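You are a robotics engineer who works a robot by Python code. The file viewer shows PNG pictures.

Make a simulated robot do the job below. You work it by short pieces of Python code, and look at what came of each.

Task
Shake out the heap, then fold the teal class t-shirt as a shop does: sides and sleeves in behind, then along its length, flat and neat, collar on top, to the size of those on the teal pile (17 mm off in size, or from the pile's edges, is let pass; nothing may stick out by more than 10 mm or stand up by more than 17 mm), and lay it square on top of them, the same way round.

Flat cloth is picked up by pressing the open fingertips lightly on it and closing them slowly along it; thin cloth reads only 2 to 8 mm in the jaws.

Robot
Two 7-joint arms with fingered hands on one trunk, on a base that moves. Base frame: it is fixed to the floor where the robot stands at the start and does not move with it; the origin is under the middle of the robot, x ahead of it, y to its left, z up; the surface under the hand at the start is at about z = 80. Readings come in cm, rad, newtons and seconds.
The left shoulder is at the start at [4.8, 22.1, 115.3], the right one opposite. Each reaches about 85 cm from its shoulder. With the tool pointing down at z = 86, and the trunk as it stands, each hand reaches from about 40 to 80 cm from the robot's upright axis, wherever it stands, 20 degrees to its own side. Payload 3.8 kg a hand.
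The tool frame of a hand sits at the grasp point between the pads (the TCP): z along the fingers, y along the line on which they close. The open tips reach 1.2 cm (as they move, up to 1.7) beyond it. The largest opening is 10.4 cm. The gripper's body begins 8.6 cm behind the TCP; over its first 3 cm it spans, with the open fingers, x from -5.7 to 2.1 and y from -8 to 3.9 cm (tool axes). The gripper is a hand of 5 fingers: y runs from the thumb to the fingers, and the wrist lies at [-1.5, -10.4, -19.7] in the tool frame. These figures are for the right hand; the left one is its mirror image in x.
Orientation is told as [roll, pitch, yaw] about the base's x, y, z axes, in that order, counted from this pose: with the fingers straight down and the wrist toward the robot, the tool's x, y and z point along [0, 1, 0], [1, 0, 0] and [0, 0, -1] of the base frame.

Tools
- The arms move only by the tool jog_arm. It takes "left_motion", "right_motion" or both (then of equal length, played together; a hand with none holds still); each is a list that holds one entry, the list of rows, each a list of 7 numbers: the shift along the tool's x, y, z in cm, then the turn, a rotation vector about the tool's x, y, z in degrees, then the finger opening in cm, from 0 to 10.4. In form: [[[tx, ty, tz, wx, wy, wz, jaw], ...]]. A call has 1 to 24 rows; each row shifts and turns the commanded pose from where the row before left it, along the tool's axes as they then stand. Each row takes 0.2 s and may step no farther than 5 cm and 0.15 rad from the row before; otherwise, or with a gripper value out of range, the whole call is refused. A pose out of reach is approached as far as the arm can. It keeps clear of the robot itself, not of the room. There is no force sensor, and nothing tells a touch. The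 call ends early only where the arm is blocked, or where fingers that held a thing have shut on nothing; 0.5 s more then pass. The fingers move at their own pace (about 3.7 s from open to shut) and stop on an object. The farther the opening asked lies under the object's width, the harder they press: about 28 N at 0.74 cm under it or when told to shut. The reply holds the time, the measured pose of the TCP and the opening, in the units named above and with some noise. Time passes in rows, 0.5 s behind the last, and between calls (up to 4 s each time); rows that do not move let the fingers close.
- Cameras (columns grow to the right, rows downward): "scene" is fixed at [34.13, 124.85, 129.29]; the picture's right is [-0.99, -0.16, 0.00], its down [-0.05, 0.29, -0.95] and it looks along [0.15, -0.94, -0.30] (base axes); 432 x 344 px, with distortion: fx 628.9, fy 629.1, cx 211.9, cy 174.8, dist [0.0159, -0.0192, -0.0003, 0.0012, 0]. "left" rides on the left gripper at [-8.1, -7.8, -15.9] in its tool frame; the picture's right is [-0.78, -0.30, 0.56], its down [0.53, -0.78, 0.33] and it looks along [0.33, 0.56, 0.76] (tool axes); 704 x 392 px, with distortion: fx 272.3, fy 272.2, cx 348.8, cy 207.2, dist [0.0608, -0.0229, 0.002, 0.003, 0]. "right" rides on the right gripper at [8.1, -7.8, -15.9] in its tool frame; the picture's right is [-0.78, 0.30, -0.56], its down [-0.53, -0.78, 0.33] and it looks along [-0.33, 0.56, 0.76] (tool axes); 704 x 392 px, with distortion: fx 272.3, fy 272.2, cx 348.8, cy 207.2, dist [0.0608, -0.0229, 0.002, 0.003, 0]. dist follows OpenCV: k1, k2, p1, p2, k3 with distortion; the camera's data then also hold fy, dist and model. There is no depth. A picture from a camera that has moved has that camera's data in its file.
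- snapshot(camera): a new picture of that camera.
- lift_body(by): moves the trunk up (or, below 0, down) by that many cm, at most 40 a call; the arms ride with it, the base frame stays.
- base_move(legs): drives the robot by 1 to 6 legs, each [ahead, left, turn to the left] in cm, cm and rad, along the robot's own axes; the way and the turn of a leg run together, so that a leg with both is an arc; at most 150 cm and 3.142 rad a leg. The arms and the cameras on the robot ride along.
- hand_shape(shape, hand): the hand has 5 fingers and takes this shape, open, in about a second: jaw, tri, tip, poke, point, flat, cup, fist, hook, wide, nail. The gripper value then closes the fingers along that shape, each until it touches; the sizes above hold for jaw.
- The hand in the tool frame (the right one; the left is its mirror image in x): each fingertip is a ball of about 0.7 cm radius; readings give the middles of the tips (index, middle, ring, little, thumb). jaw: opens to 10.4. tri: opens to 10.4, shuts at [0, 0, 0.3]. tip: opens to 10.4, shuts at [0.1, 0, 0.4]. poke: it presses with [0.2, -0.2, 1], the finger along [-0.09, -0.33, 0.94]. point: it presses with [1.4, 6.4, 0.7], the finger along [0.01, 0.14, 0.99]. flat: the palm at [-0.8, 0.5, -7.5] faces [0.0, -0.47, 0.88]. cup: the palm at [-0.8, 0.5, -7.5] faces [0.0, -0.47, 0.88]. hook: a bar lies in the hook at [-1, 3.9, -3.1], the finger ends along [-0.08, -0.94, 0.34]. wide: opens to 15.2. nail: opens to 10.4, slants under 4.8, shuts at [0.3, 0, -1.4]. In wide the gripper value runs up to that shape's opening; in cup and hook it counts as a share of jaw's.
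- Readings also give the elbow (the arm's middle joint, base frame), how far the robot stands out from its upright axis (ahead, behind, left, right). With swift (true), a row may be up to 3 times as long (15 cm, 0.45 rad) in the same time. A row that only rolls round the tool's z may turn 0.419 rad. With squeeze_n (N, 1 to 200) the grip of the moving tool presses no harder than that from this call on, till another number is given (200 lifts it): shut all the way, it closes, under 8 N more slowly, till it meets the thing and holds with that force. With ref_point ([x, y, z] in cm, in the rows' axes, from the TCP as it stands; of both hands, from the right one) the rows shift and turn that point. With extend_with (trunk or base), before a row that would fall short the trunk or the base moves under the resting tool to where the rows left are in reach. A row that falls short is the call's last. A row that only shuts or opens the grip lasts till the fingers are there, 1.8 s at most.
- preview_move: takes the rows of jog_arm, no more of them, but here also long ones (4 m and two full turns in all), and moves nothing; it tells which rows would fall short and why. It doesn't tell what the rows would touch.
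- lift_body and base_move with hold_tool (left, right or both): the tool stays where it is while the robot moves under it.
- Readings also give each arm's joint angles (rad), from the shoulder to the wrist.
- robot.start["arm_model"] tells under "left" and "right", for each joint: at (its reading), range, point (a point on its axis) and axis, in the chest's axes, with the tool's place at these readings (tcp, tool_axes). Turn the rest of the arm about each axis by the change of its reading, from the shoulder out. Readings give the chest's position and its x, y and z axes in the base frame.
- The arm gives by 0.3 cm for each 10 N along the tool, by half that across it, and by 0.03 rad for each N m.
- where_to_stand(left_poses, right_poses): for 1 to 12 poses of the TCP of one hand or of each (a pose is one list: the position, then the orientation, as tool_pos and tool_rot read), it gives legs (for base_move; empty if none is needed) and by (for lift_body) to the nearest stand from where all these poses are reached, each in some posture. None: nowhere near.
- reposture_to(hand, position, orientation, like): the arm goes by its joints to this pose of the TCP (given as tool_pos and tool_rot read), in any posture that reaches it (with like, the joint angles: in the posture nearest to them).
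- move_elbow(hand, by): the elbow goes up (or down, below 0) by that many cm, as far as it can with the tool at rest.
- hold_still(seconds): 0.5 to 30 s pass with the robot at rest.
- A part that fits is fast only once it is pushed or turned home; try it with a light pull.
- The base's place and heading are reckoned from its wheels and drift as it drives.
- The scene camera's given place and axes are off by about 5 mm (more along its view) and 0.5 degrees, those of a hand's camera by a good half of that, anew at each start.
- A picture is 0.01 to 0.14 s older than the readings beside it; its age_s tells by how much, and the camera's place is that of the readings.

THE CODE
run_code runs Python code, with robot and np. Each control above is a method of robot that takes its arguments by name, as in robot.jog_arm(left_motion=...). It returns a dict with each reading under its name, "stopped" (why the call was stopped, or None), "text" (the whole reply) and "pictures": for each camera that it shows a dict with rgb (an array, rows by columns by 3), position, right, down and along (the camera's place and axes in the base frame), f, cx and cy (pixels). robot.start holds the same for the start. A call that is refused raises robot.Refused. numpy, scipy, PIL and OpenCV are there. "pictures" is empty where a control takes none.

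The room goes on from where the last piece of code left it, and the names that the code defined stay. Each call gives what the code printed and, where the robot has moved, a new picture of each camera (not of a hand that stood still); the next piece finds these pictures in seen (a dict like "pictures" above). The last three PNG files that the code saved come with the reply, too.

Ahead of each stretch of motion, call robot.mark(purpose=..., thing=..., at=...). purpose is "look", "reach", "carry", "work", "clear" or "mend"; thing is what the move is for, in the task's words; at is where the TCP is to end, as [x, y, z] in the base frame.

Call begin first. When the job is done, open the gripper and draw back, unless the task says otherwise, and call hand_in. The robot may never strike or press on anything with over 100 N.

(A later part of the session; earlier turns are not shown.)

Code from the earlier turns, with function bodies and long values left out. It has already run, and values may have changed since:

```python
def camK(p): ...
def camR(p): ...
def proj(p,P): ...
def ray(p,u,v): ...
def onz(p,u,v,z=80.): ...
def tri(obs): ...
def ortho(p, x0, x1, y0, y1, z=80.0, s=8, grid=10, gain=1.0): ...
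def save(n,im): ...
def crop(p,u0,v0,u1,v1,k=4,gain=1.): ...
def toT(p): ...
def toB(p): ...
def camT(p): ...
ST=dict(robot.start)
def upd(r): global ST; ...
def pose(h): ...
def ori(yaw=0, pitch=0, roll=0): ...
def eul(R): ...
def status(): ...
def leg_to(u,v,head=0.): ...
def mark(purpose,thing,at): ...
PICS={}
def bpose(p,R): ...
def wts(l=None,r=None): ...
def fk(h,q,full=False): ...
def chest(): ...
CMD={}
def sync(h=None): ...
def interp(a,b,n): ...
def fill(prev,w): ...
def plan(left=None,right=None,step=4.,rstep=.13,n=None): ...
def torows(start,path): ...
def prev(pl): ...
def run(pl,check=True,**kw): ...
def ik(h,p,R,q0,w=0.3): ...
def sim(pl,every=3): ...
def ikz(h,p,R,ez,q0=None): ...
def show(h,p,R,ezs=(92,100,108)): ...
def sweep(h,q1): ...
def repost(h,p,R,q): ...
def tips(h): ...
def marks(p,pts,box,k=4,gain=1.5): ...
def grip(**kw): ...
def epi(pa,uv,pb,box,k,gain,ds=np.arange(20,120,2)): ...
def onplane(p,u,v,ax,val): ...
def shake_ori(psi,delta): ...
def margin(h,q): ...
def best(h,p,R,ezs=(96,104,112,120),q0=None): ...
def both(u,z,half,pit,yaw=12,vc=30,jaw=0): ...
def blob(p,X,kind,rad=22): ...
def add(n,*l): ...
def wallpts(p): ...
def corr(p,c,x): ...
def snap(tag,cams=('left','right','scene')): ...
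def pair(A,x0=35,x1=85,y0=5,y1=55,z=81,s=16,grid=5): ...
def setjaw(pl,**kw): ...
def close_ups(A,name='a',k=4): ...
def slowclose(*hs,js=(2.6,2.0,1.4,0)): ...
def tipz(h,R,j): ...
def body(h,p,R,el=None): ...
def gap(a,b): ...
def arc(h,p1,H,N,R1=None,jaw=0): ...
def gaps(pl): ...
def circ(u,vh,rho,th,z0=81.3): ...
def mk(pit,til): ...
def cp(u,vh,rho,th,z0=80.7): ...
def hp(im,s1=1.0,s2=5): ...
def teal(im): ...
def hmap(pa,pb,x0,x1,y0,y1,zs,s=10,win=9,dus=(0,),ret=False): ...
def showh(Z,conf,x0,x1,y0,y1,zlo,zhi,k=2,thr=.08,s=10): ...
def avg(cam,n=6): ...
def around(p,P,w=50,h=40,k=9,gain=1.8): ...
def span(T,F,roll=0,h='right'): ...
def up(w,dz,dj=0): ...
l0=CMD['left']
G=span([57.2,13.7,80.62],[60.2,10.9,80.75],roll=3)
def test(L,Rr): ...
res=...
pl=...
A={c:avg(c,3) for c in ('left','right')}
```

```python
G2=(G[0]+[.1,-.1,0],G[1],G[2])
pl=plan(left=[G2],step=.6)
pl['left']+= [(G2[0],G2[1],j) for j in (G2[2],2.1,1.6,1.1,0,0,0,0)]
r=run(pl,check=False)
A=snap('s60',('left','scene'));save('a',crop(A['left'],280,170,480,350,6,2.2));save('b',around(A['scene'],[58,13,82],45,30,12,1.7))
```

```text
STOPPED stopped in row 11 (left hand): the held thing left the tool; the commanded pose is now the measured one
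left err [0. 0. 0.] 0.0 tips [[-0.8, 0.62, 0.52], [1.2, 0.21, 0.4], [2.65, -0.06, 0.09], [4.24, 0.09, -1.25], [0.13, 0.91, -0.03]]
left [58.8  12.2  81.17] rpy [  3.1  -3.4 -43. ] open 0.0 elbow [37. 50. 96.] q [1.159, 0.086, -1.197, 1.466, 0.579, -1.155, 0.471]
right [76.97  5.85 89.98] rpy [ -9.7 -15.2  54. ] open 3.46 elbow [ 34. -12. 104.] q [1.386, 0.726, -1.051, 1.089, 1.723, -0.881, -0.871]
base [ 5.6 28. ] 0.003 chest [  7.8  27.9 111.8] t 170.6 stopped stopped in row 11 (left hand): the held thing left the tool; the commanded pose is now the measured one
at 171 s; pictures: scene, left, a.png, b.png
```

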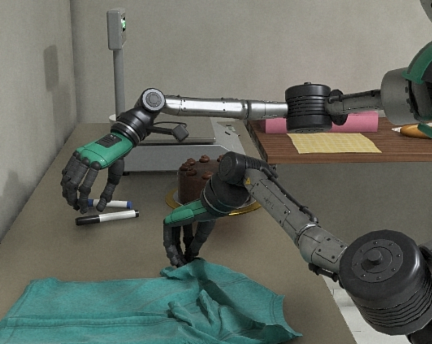

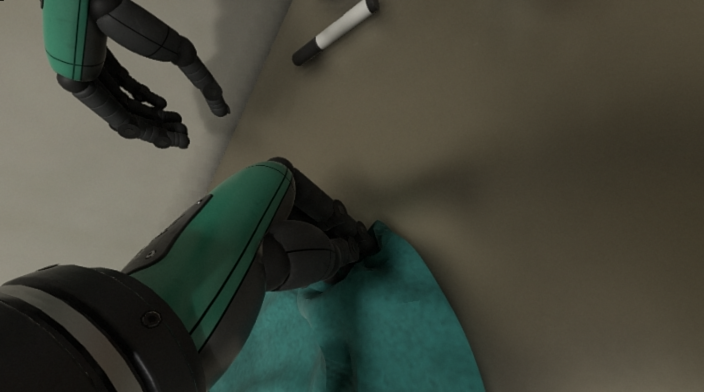

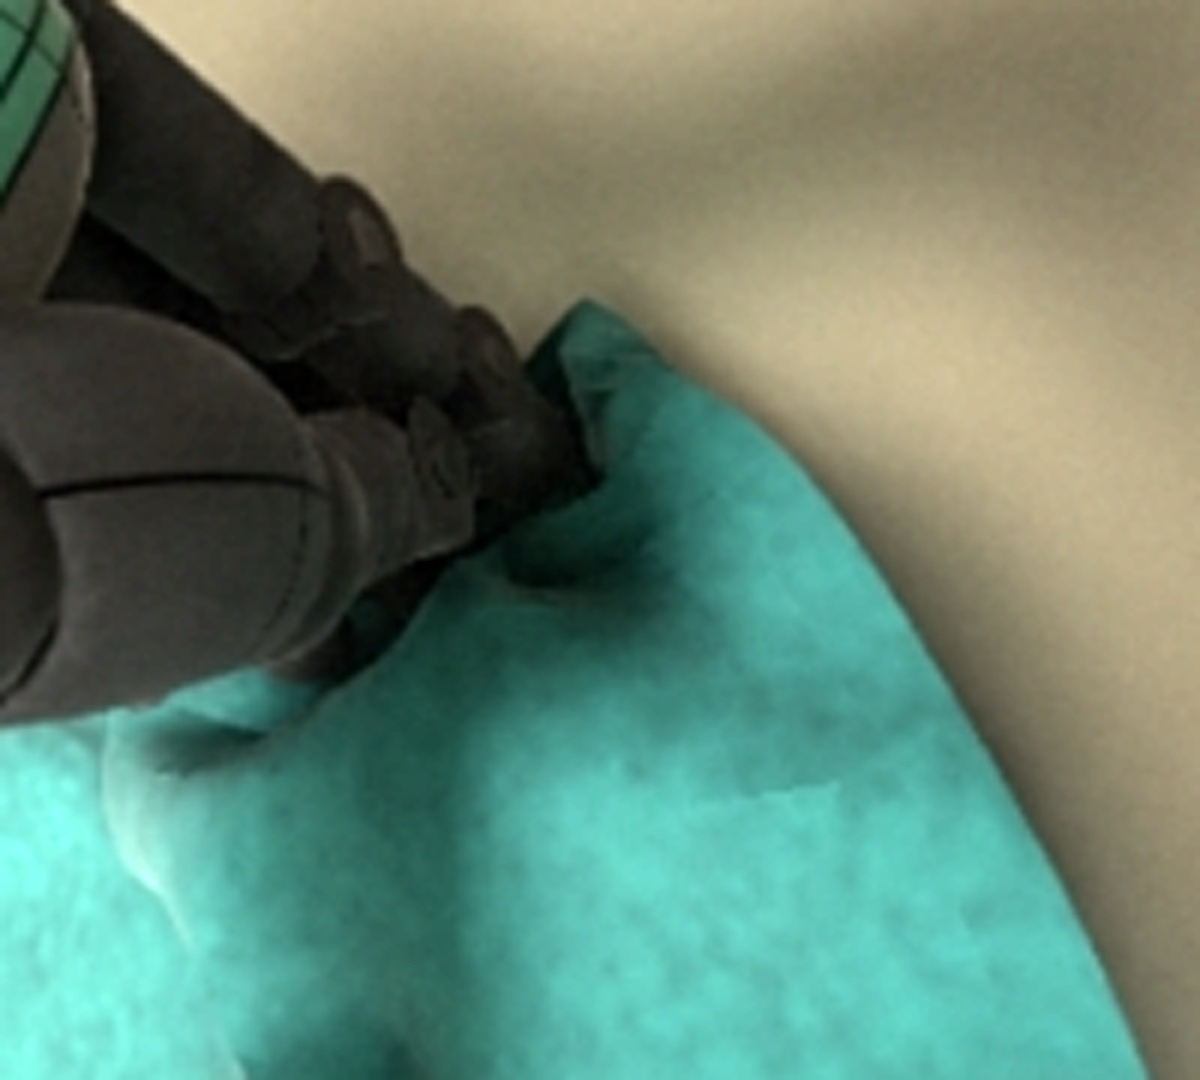

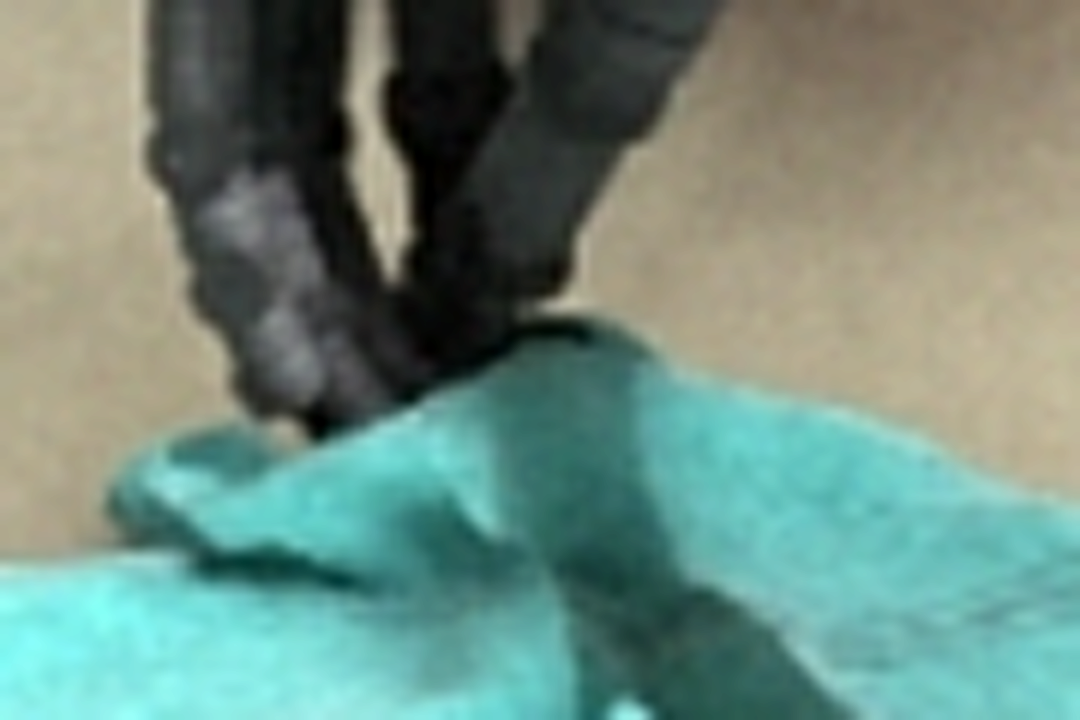

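```python
CMD['left']=(CMD['left'][0],CMD['left'][1],0)
mark('mend','right sleeve cuff of the teal t-shirt',CMD['left'][0]+[0,0,3])
r=run(plan(left=[(CMD['left'][0]+[-.2,-.2,3],None,0)],step=1),check=False)
A=snap('s61',('left','scene'));save('a',crop(A['left'],280,170,520,380,5,2.2));save('b',around(A['scene'],[58,13,82],45,30,12,1.7))
```

```text
left err [ 0.05 -0.01  0.01] 0.1 tips [[-0.73, 0.29, 0.33], [1.05, 0.15, 0.43], [2.73, 0.23, 0.02], [4.29, 0.45, -1.27], [0.15, 1.02, -0.11]]
left [58.65 11.98 84.18] rpy [  3.1  -3.3 -43. ] open 0.0 elbow [37. 50. 96.] q [1.196, 0.075, -1.166, 1.496, 0.607, -1.22, 0.469]
right [77.    5.84 89.94] rpy [ -9.7 -15.2  54. ] open 3.46 elbow [ 34. -12. 104.] q [1.386, 0.726, -1.051, 1.089, 1.723, -0.881, -0.871]
base [ 5.6 28. ] 0.003 chest [  7.8  27.9 111.8] t 172.1 stopped None
at 172 s; pictures: scene, left, a.png, b.png
```

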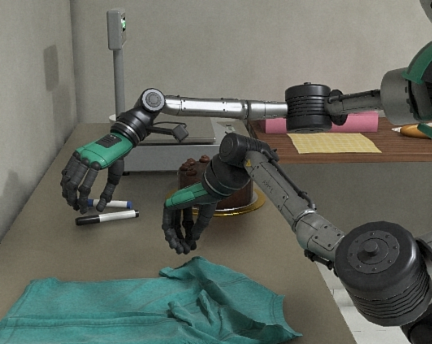

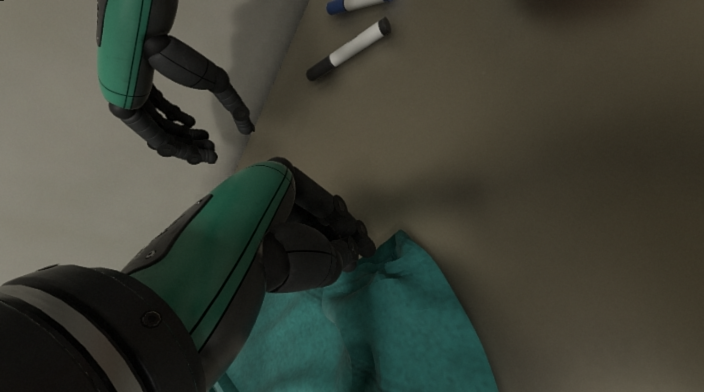

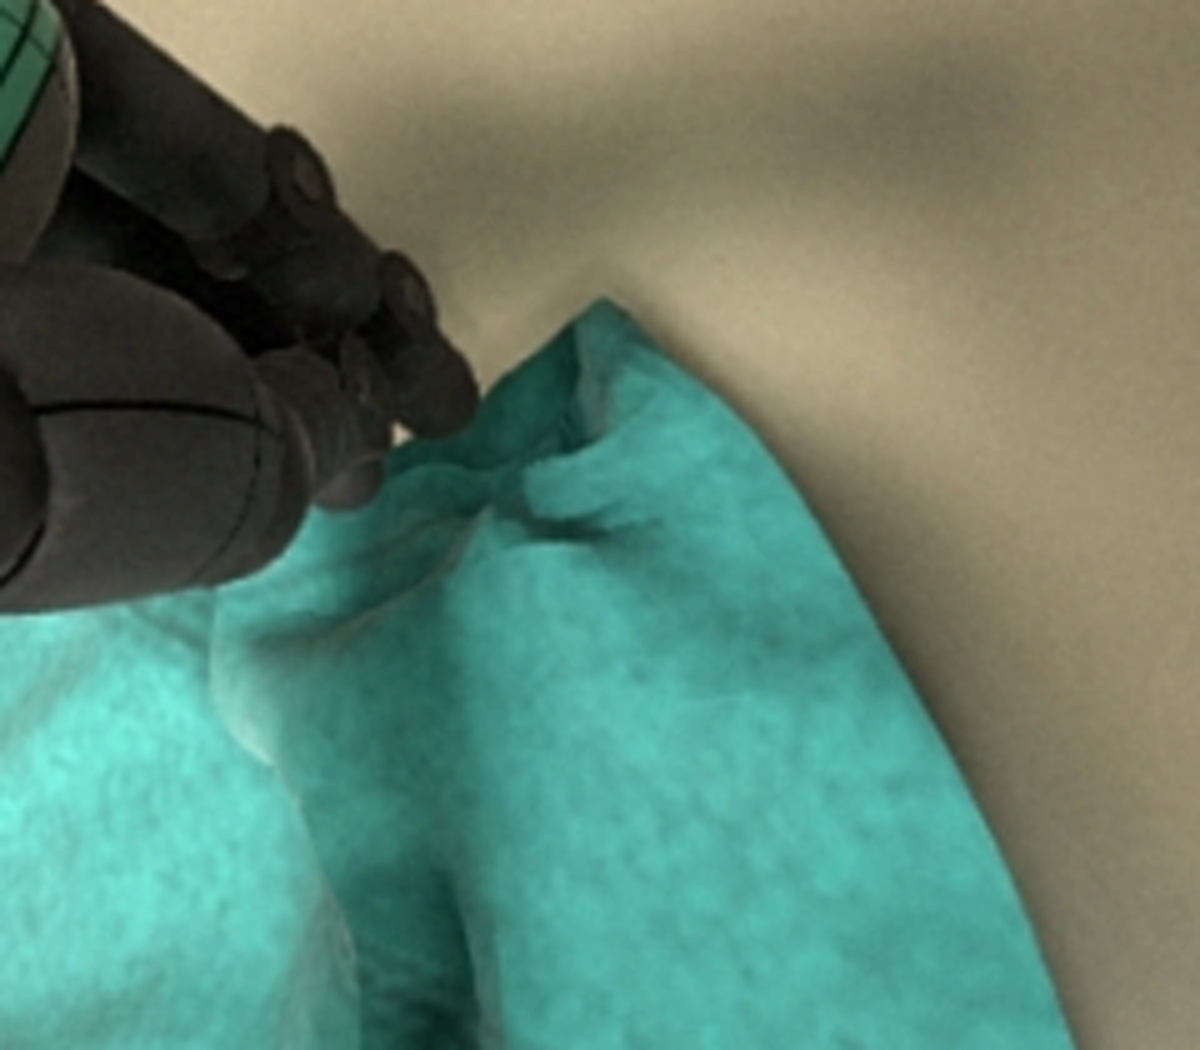

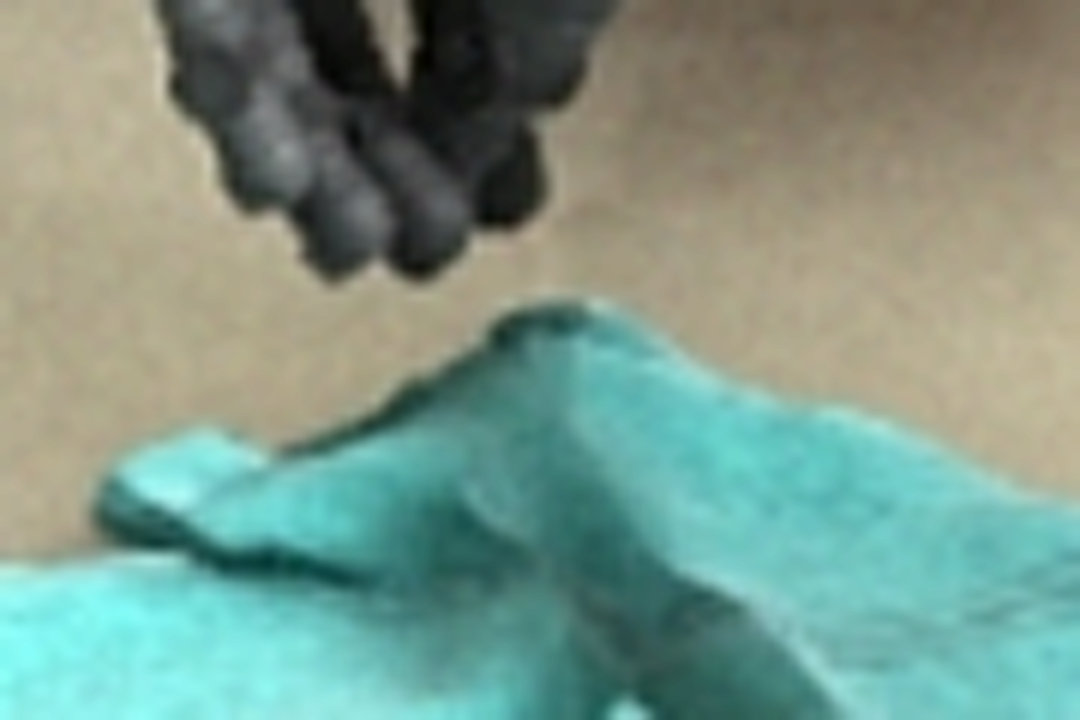

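```python
r=run(plan(left=[(CMD['left'][0]+[-.9,.7,-.4],ori(-45,-4,0),3.2)],n=[4]),check=False) if False else run(setjaw(plan(left=[(CMD['left'][0]+[-.7,.5,0],ori(-45,-4,0),3.2)],n=[5]),left=3.2),check=False)
A={c:avg(c,4) for c in ('left','scene')};PICS['s62']=A
save('a',crop(A['left'],280,170,520,380,5,2.4));save('b',np.hstack([ortho(A['left'],48,68,5,23,z=z,s=45,grid=2,gain=2.3) for z in (80.5,81.5)]));print(tips('left').round(2),A['left']['position'])
```

```text
left err [0.05 0.04 0.02] 0.3 tips [[-0.71, 2.24, 0.44], [1.01, 2.26, 0.38], [2.9, 2.37, -0.01], [4.35, 2.64, -1.15], [0.07, -2.54, 0.38]]
left [57.96 12.53 84.19] rpy [  0.1  -3.8 -44.8] open 3.24 elbow [37. 51. 96.] q [1.169, 0.117, -1.14, 1.538, 0.661, -1.194, 0.435]
right [77.    5.85 89.95] rpy [ -9.7 -15.2  54. ] open 3.46 elbow [ 34. -12. 104.] q [1.386, 0.726, -1.051, 1.089, 1.723, -0.881, -0.871]
base [ 5.6 28. ] 0.003 chest [  7.8  27.9 111.8] t 174.0 stopped None
[[59.06 10.43 83.9 ]
 [60.29 11.64 83.96]
 [61.68 12.92 84.36]
 [62.84 13.81 85.52]
 [56.23 14.35 83.64]] [45.94130949 12.95552449 99.87700168]
at 174 s; pictures: scene, left, a.png, b.png
```

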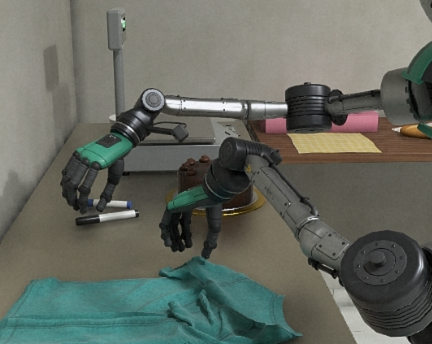

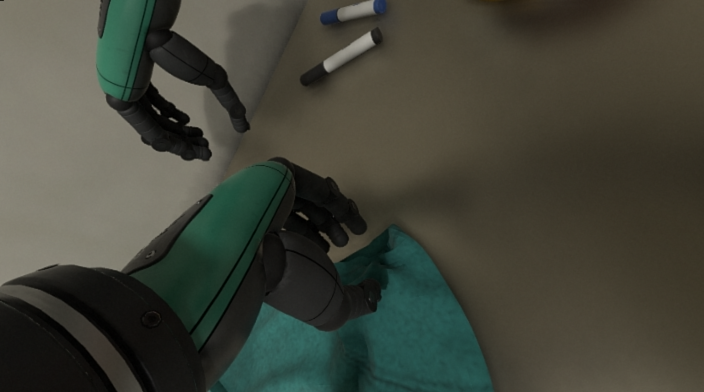

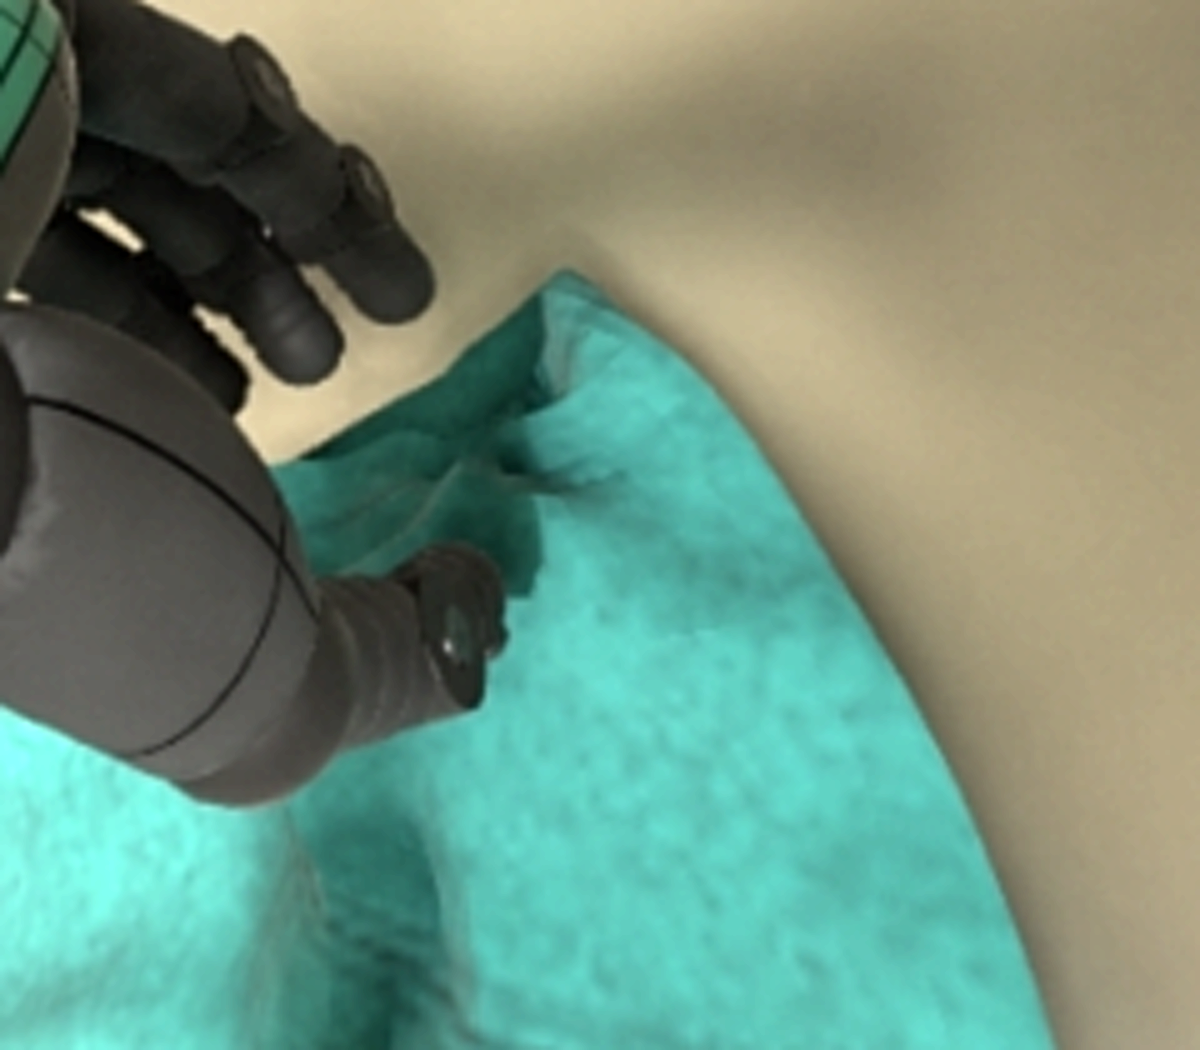

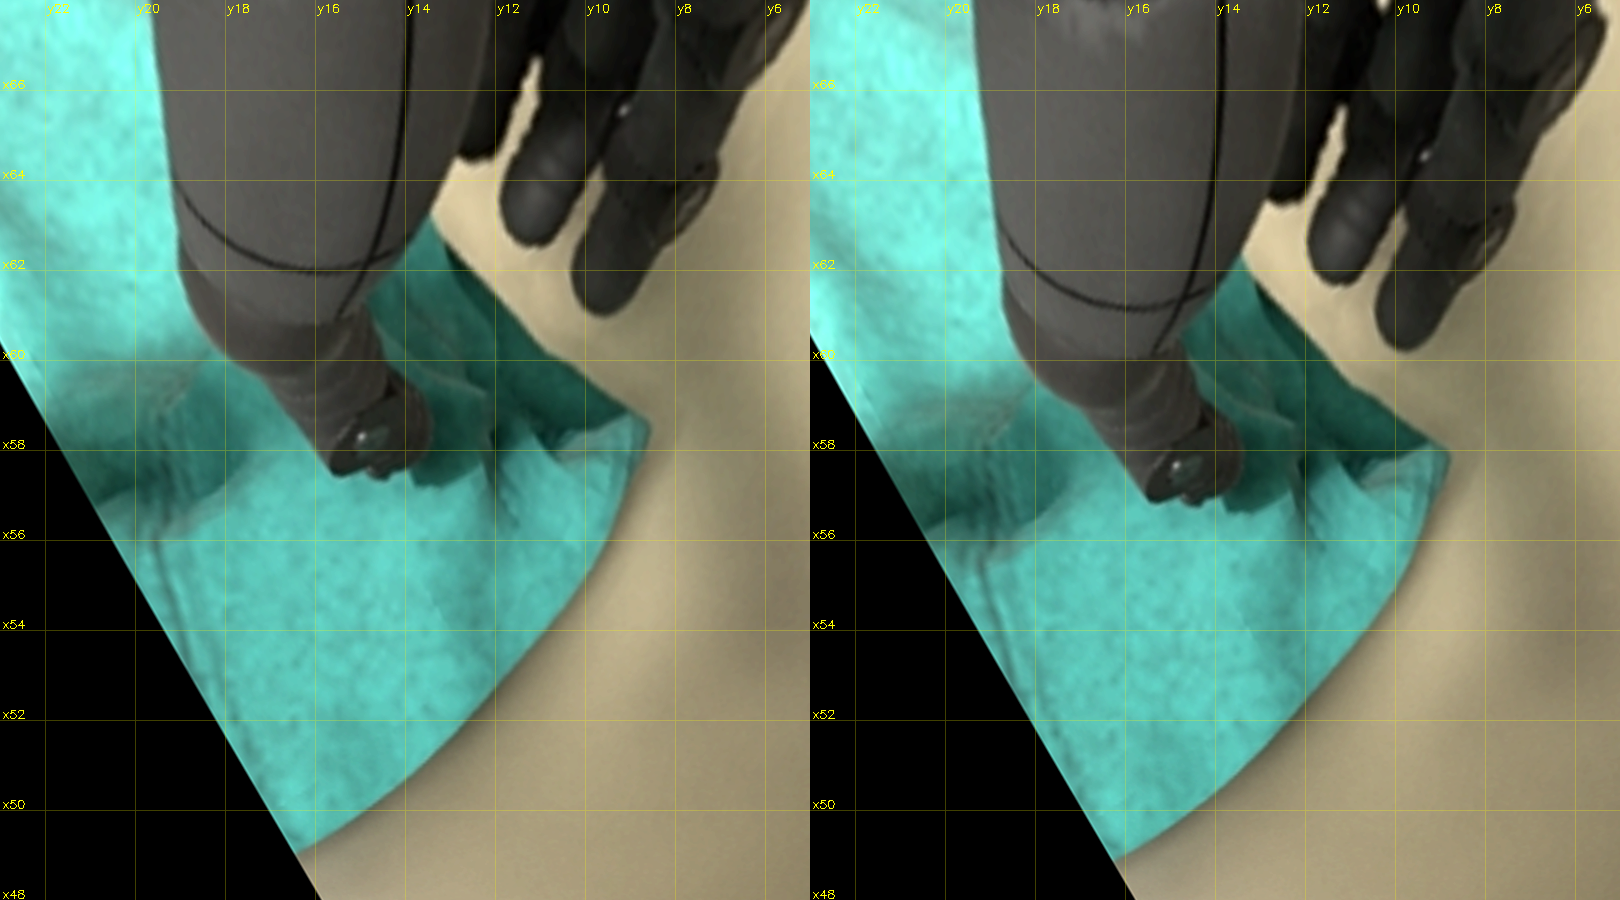

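```python
G3=(np.array([57.95,12.9,80.93]),ori(-45,-4.5,0),3.2)
mark('mend','right sleeve cuff of the teal t-shirt',G3[0])
pl=plan(left=[up(G3,1.0),G3],step=[1.2,.5])
pl['left']+= [(G3[0],G3[1],j) for j in (3.2,2.7,2.2,1.7,1.2,0,0,0,0)]
r=run(pl,check=False)
A=snap('s63',('left','scene'));save('a',crop(A['left'],280,170,480,350,6,2.2));save('b',around(A['scene'],[58,13,82],45,30,12,1.7))
```

```text
left err [0.02 0.01 0.14] 0.2 tips [[-1.0, 1.04, 0.41], [0.97, 0.75, 0.36], [2.79, 0.46, 0.14], [4.24, 0.61, -1.26], [-0.3, -0.03, -0.16]]
left [57.97 12.91 81.07] rpy [  0.   -4.6 -45.2] open 0.48 elbow [36. 51. 95.] q [1.115, 0.14, -1.161, 1.525, 0.628, -1.117, 0.419]
right [76.98  5.86 89.96] rpy [ -9.7 -15.2  54. ] open 3.46 elbow [ 34. -12. 104.] q [1.386, 0.726, -1.051, 1.089, 1.723, -0.881, -0.871]
base [ 5.6 28. ] 0.004 chest [  7.8  27.9 111.8] t 177.3 stopped None
at 177 s; pictures: scene, left, a.png, b.png
```

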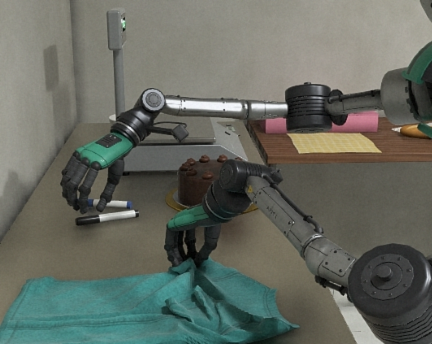

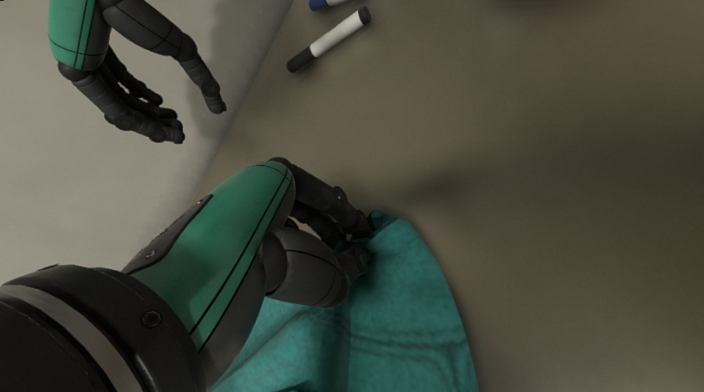

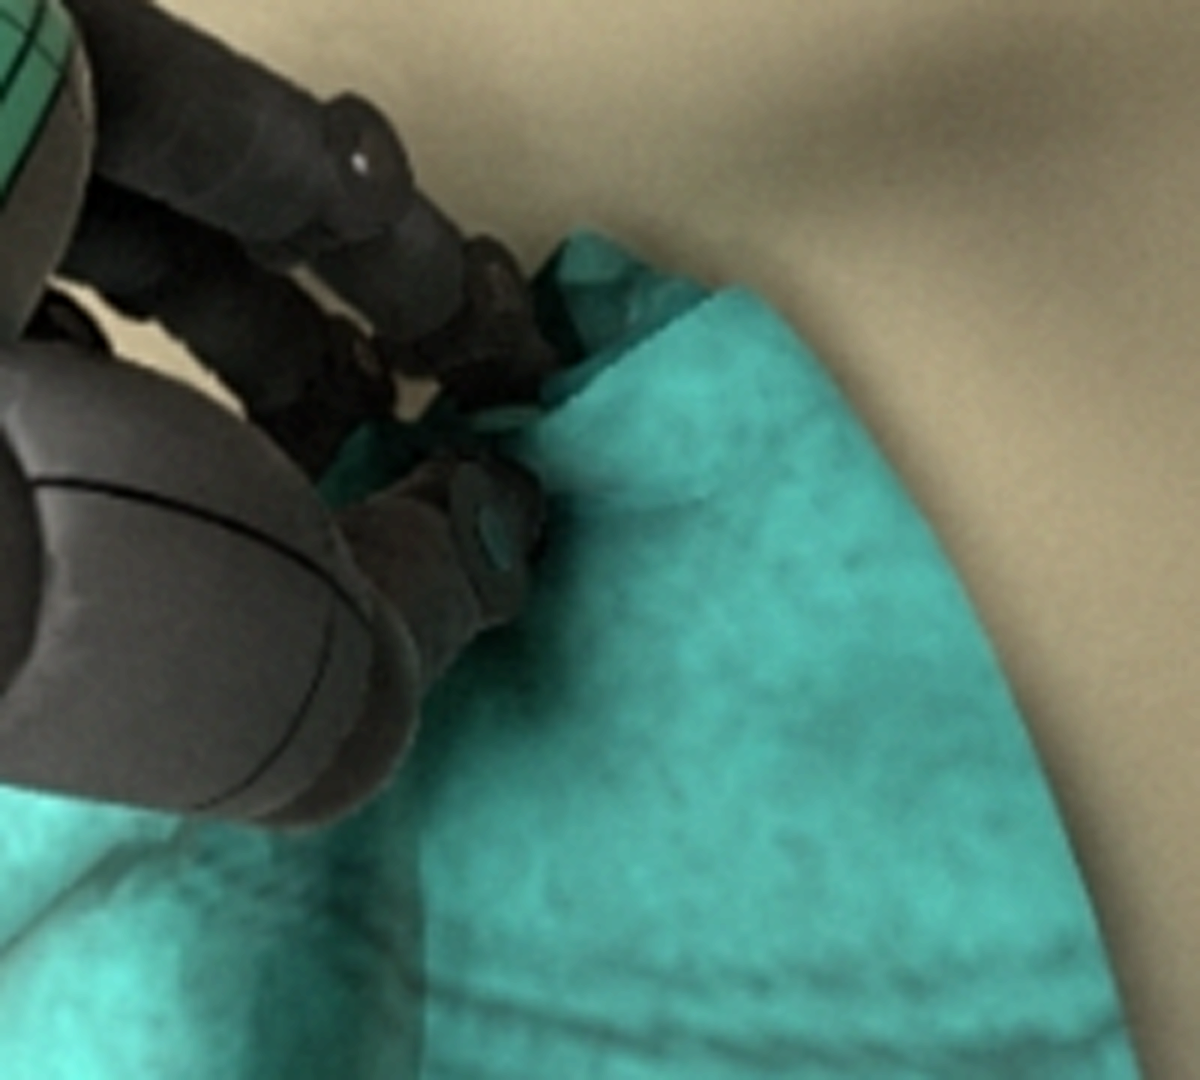

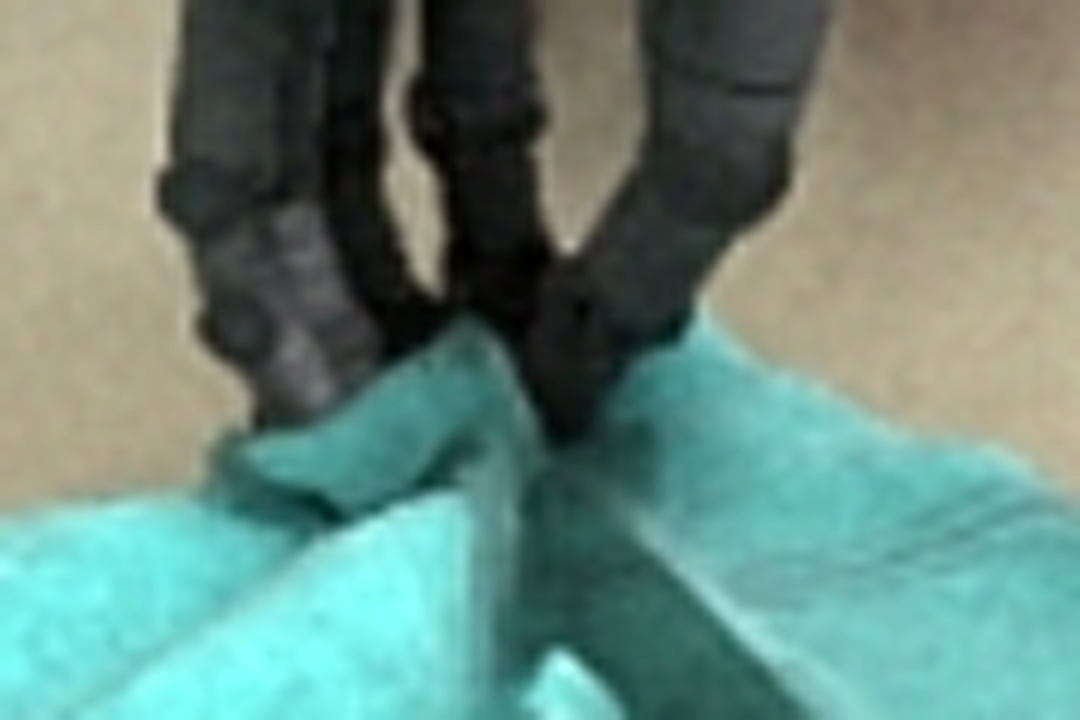

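```python
A={c:avg(c,4) for c in ('left','right','scene')};PICS['s63']=A
save('a',np.vstack([crop(PICS['s58']['scene'],0,240,320,344,5,1.6),crop(A['scene'],0,240,320,344,5,1.6)]))
save('b',np.hstack([ortho(PICS['s58']['scene'],38,92,2,42,z=80.8,s=18,grid=5,gain=1.6),ortho(A['scene'],38,92,2,42,z=80.8,s=18,grid=5,gain=1.6)]))
save('c',pair(A,38,92,2,52,z=81,s=18))
```

```text
at 178 s; pictures: a.png, b.png, c.png
```

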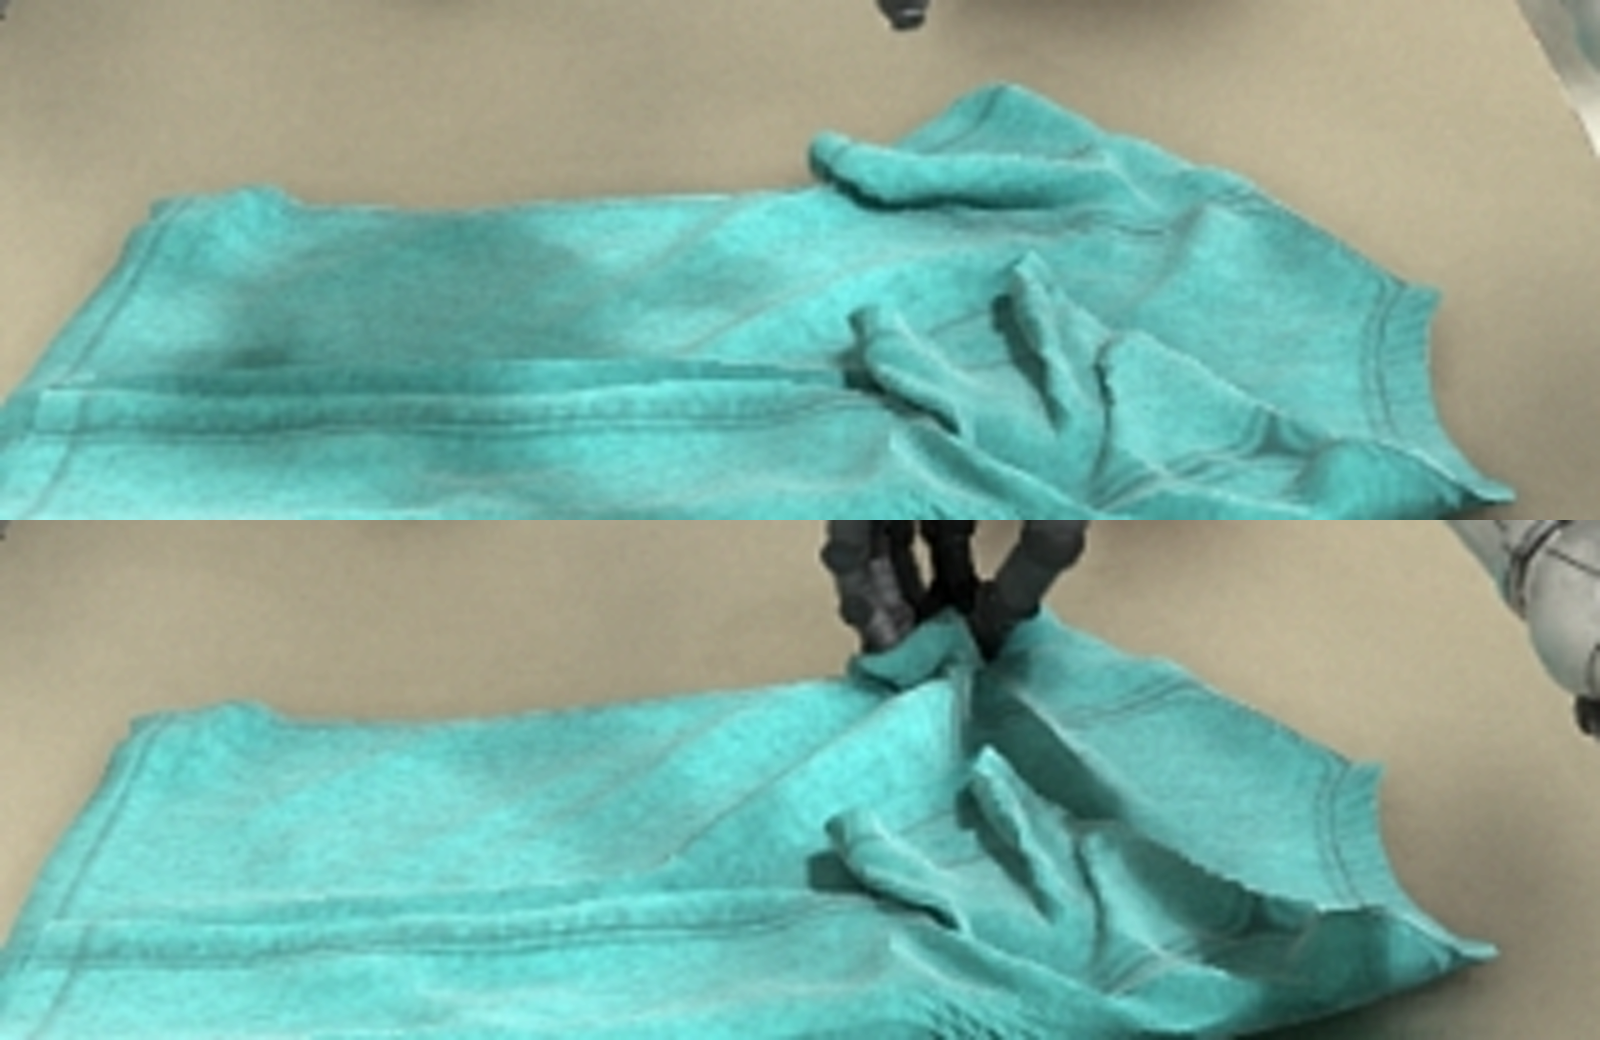

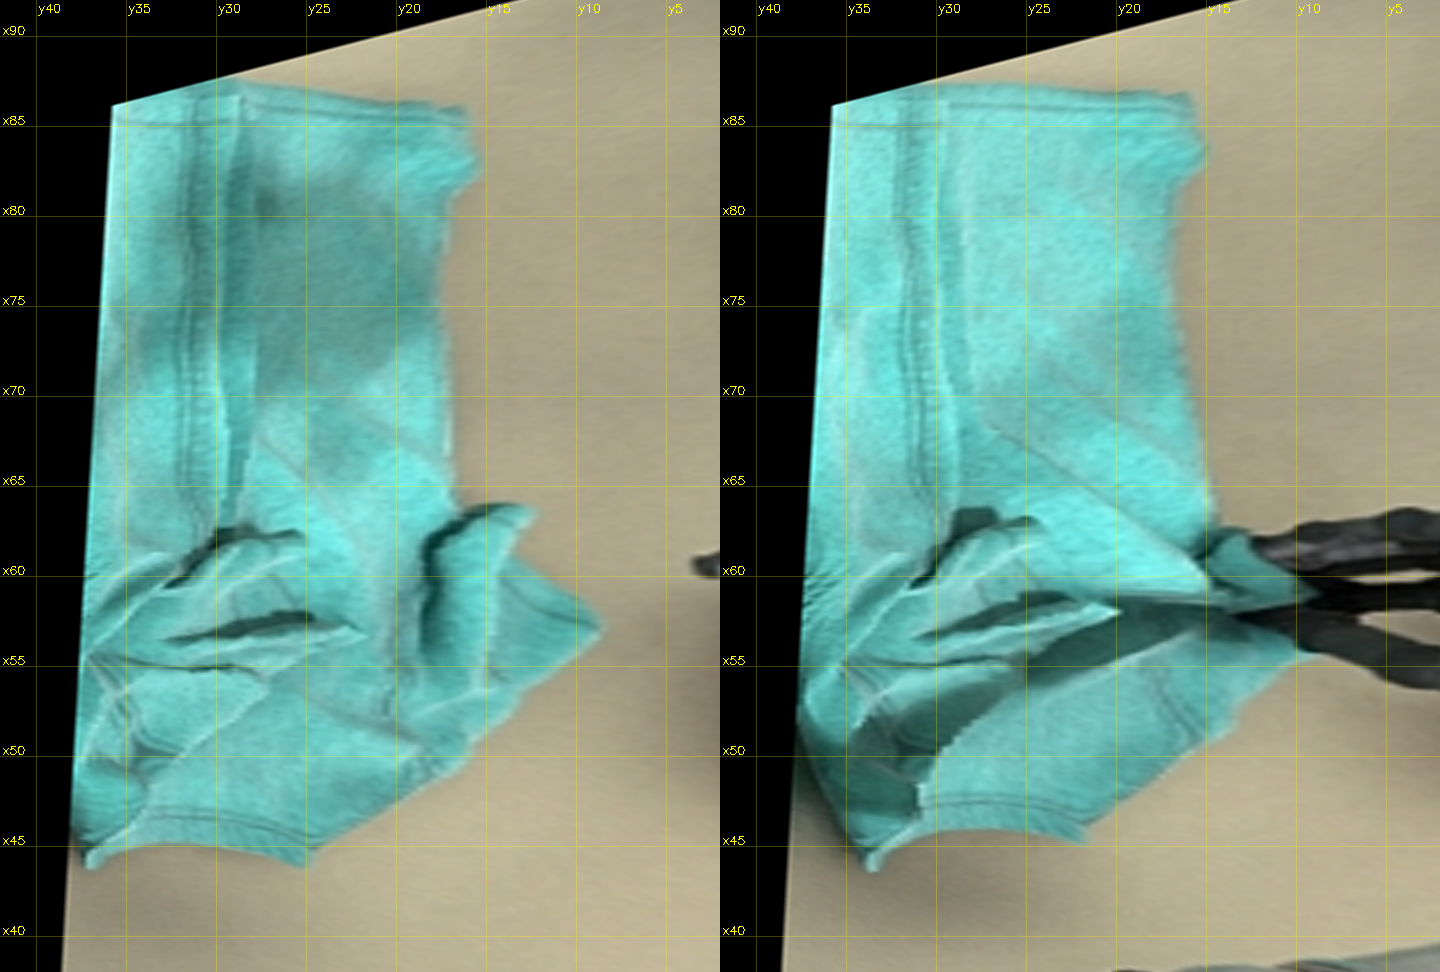

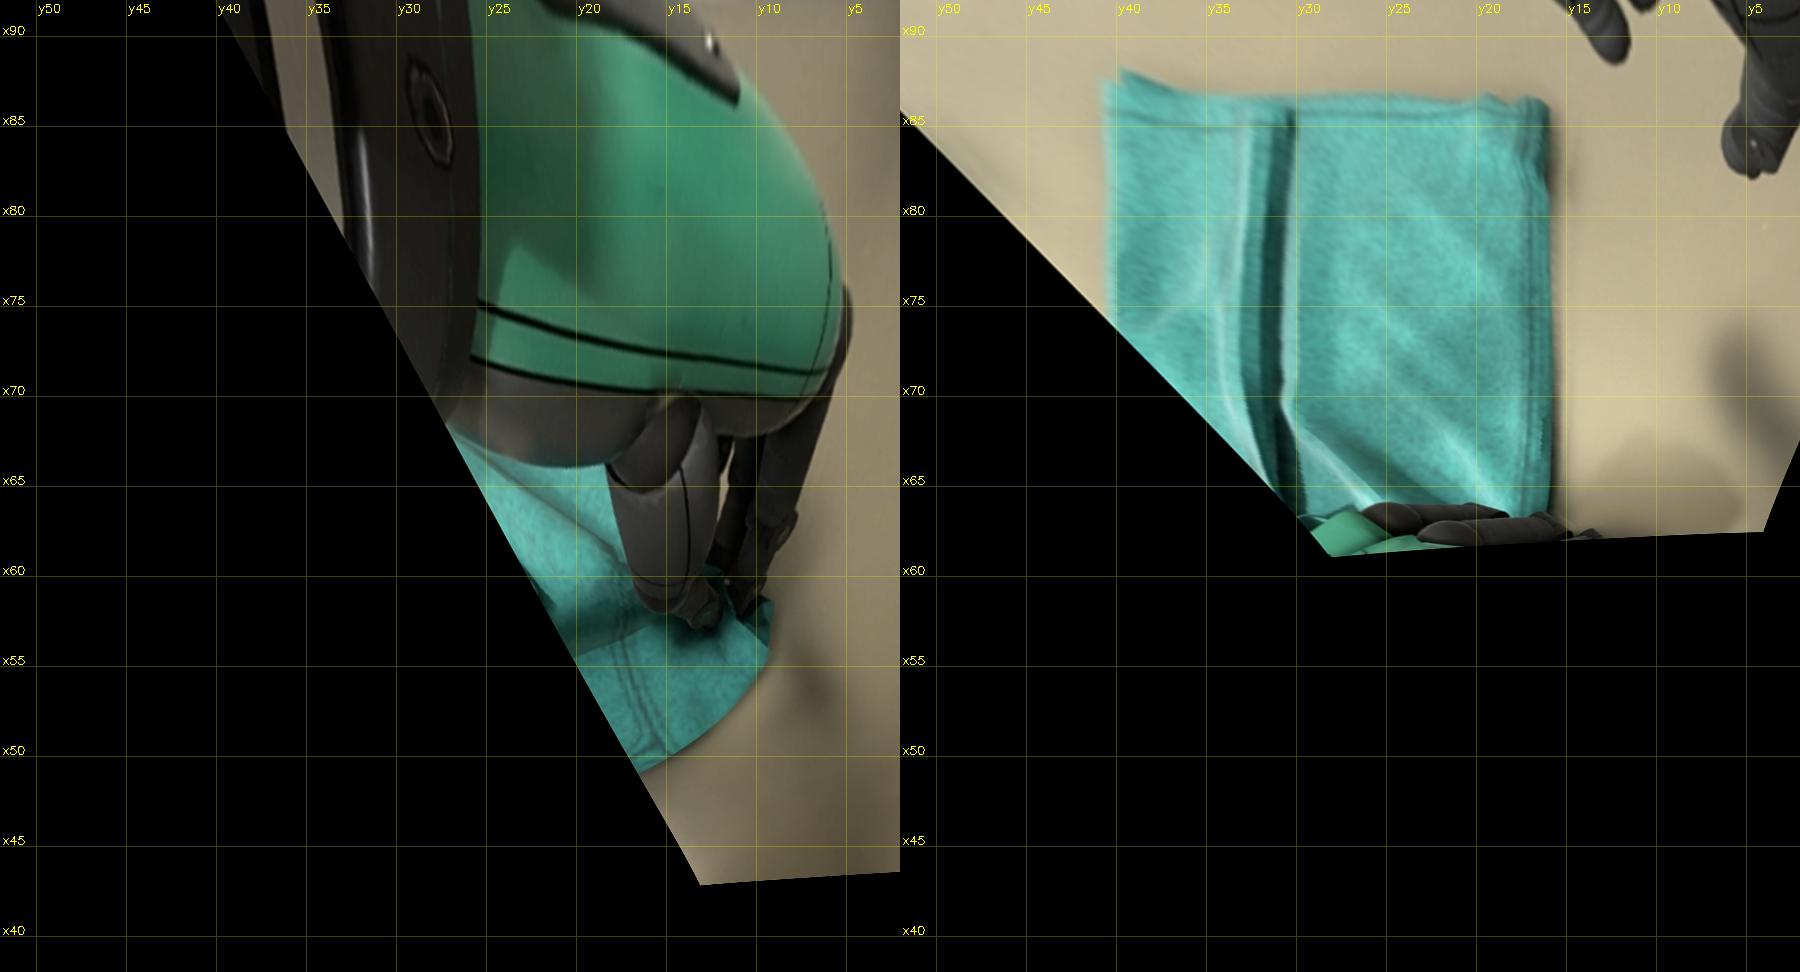

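```python
mark('mend','right sleeve of the teal t-shirt',[54.3,14.6,81.9])
r=run(plan(left=[([57.3,13.3,81.6],ori(-47,-4,0),0),([54.3,14.6,81.9],ori(-60,-5,0),0)],step=[.6,.8]))
A={c:avg(c,3) for c in ('left','right','scene')};PICS['s64']=A
save('a',crop(A['scene'],0,240,320,344,5,1.6))
save('b',np.hstack([ortho(A['scene'],38,92,2,42,z=80.8,s=18,grid=5,gain=1.6),ortho(A['left'],38,92,2,42,z=80.8,s=18,grid=5,gain=1.9)]))
```

```text
preview 7 rows: ok
left err [ 0.03 -0.   -0.06] 0.2 tips [[-0.65, 1.21, 0.49], [1.14, 0.82, 0.29], [2.76, 0.34, -0.04], [4.29, 0.48, -1.17], [-0.15, 0.13, -0.07]]
left [54.33 14.6  81.84] rpy [  0.   -4.9 -59.9] open 0.36 elbow [36. 55. 95.] q [1.117, 0.264, -1.168, 1.665, 0.846, -1.077, 0.171]
right [77.    5.84 89.93] rpy [ -9.7 -15.2  54. ] open 3.46 elbow [ 34. -12. 104.] q [1.384, 0.726, -1.051, 1.089, 1.723, -0.881, -0.871]
base [ 5.6 28. ] 0.003 chest [  7.8  27.9 111.8] t 179.7 stopped None
at 180 s; pictures: scene, left, a.png, b.png
```

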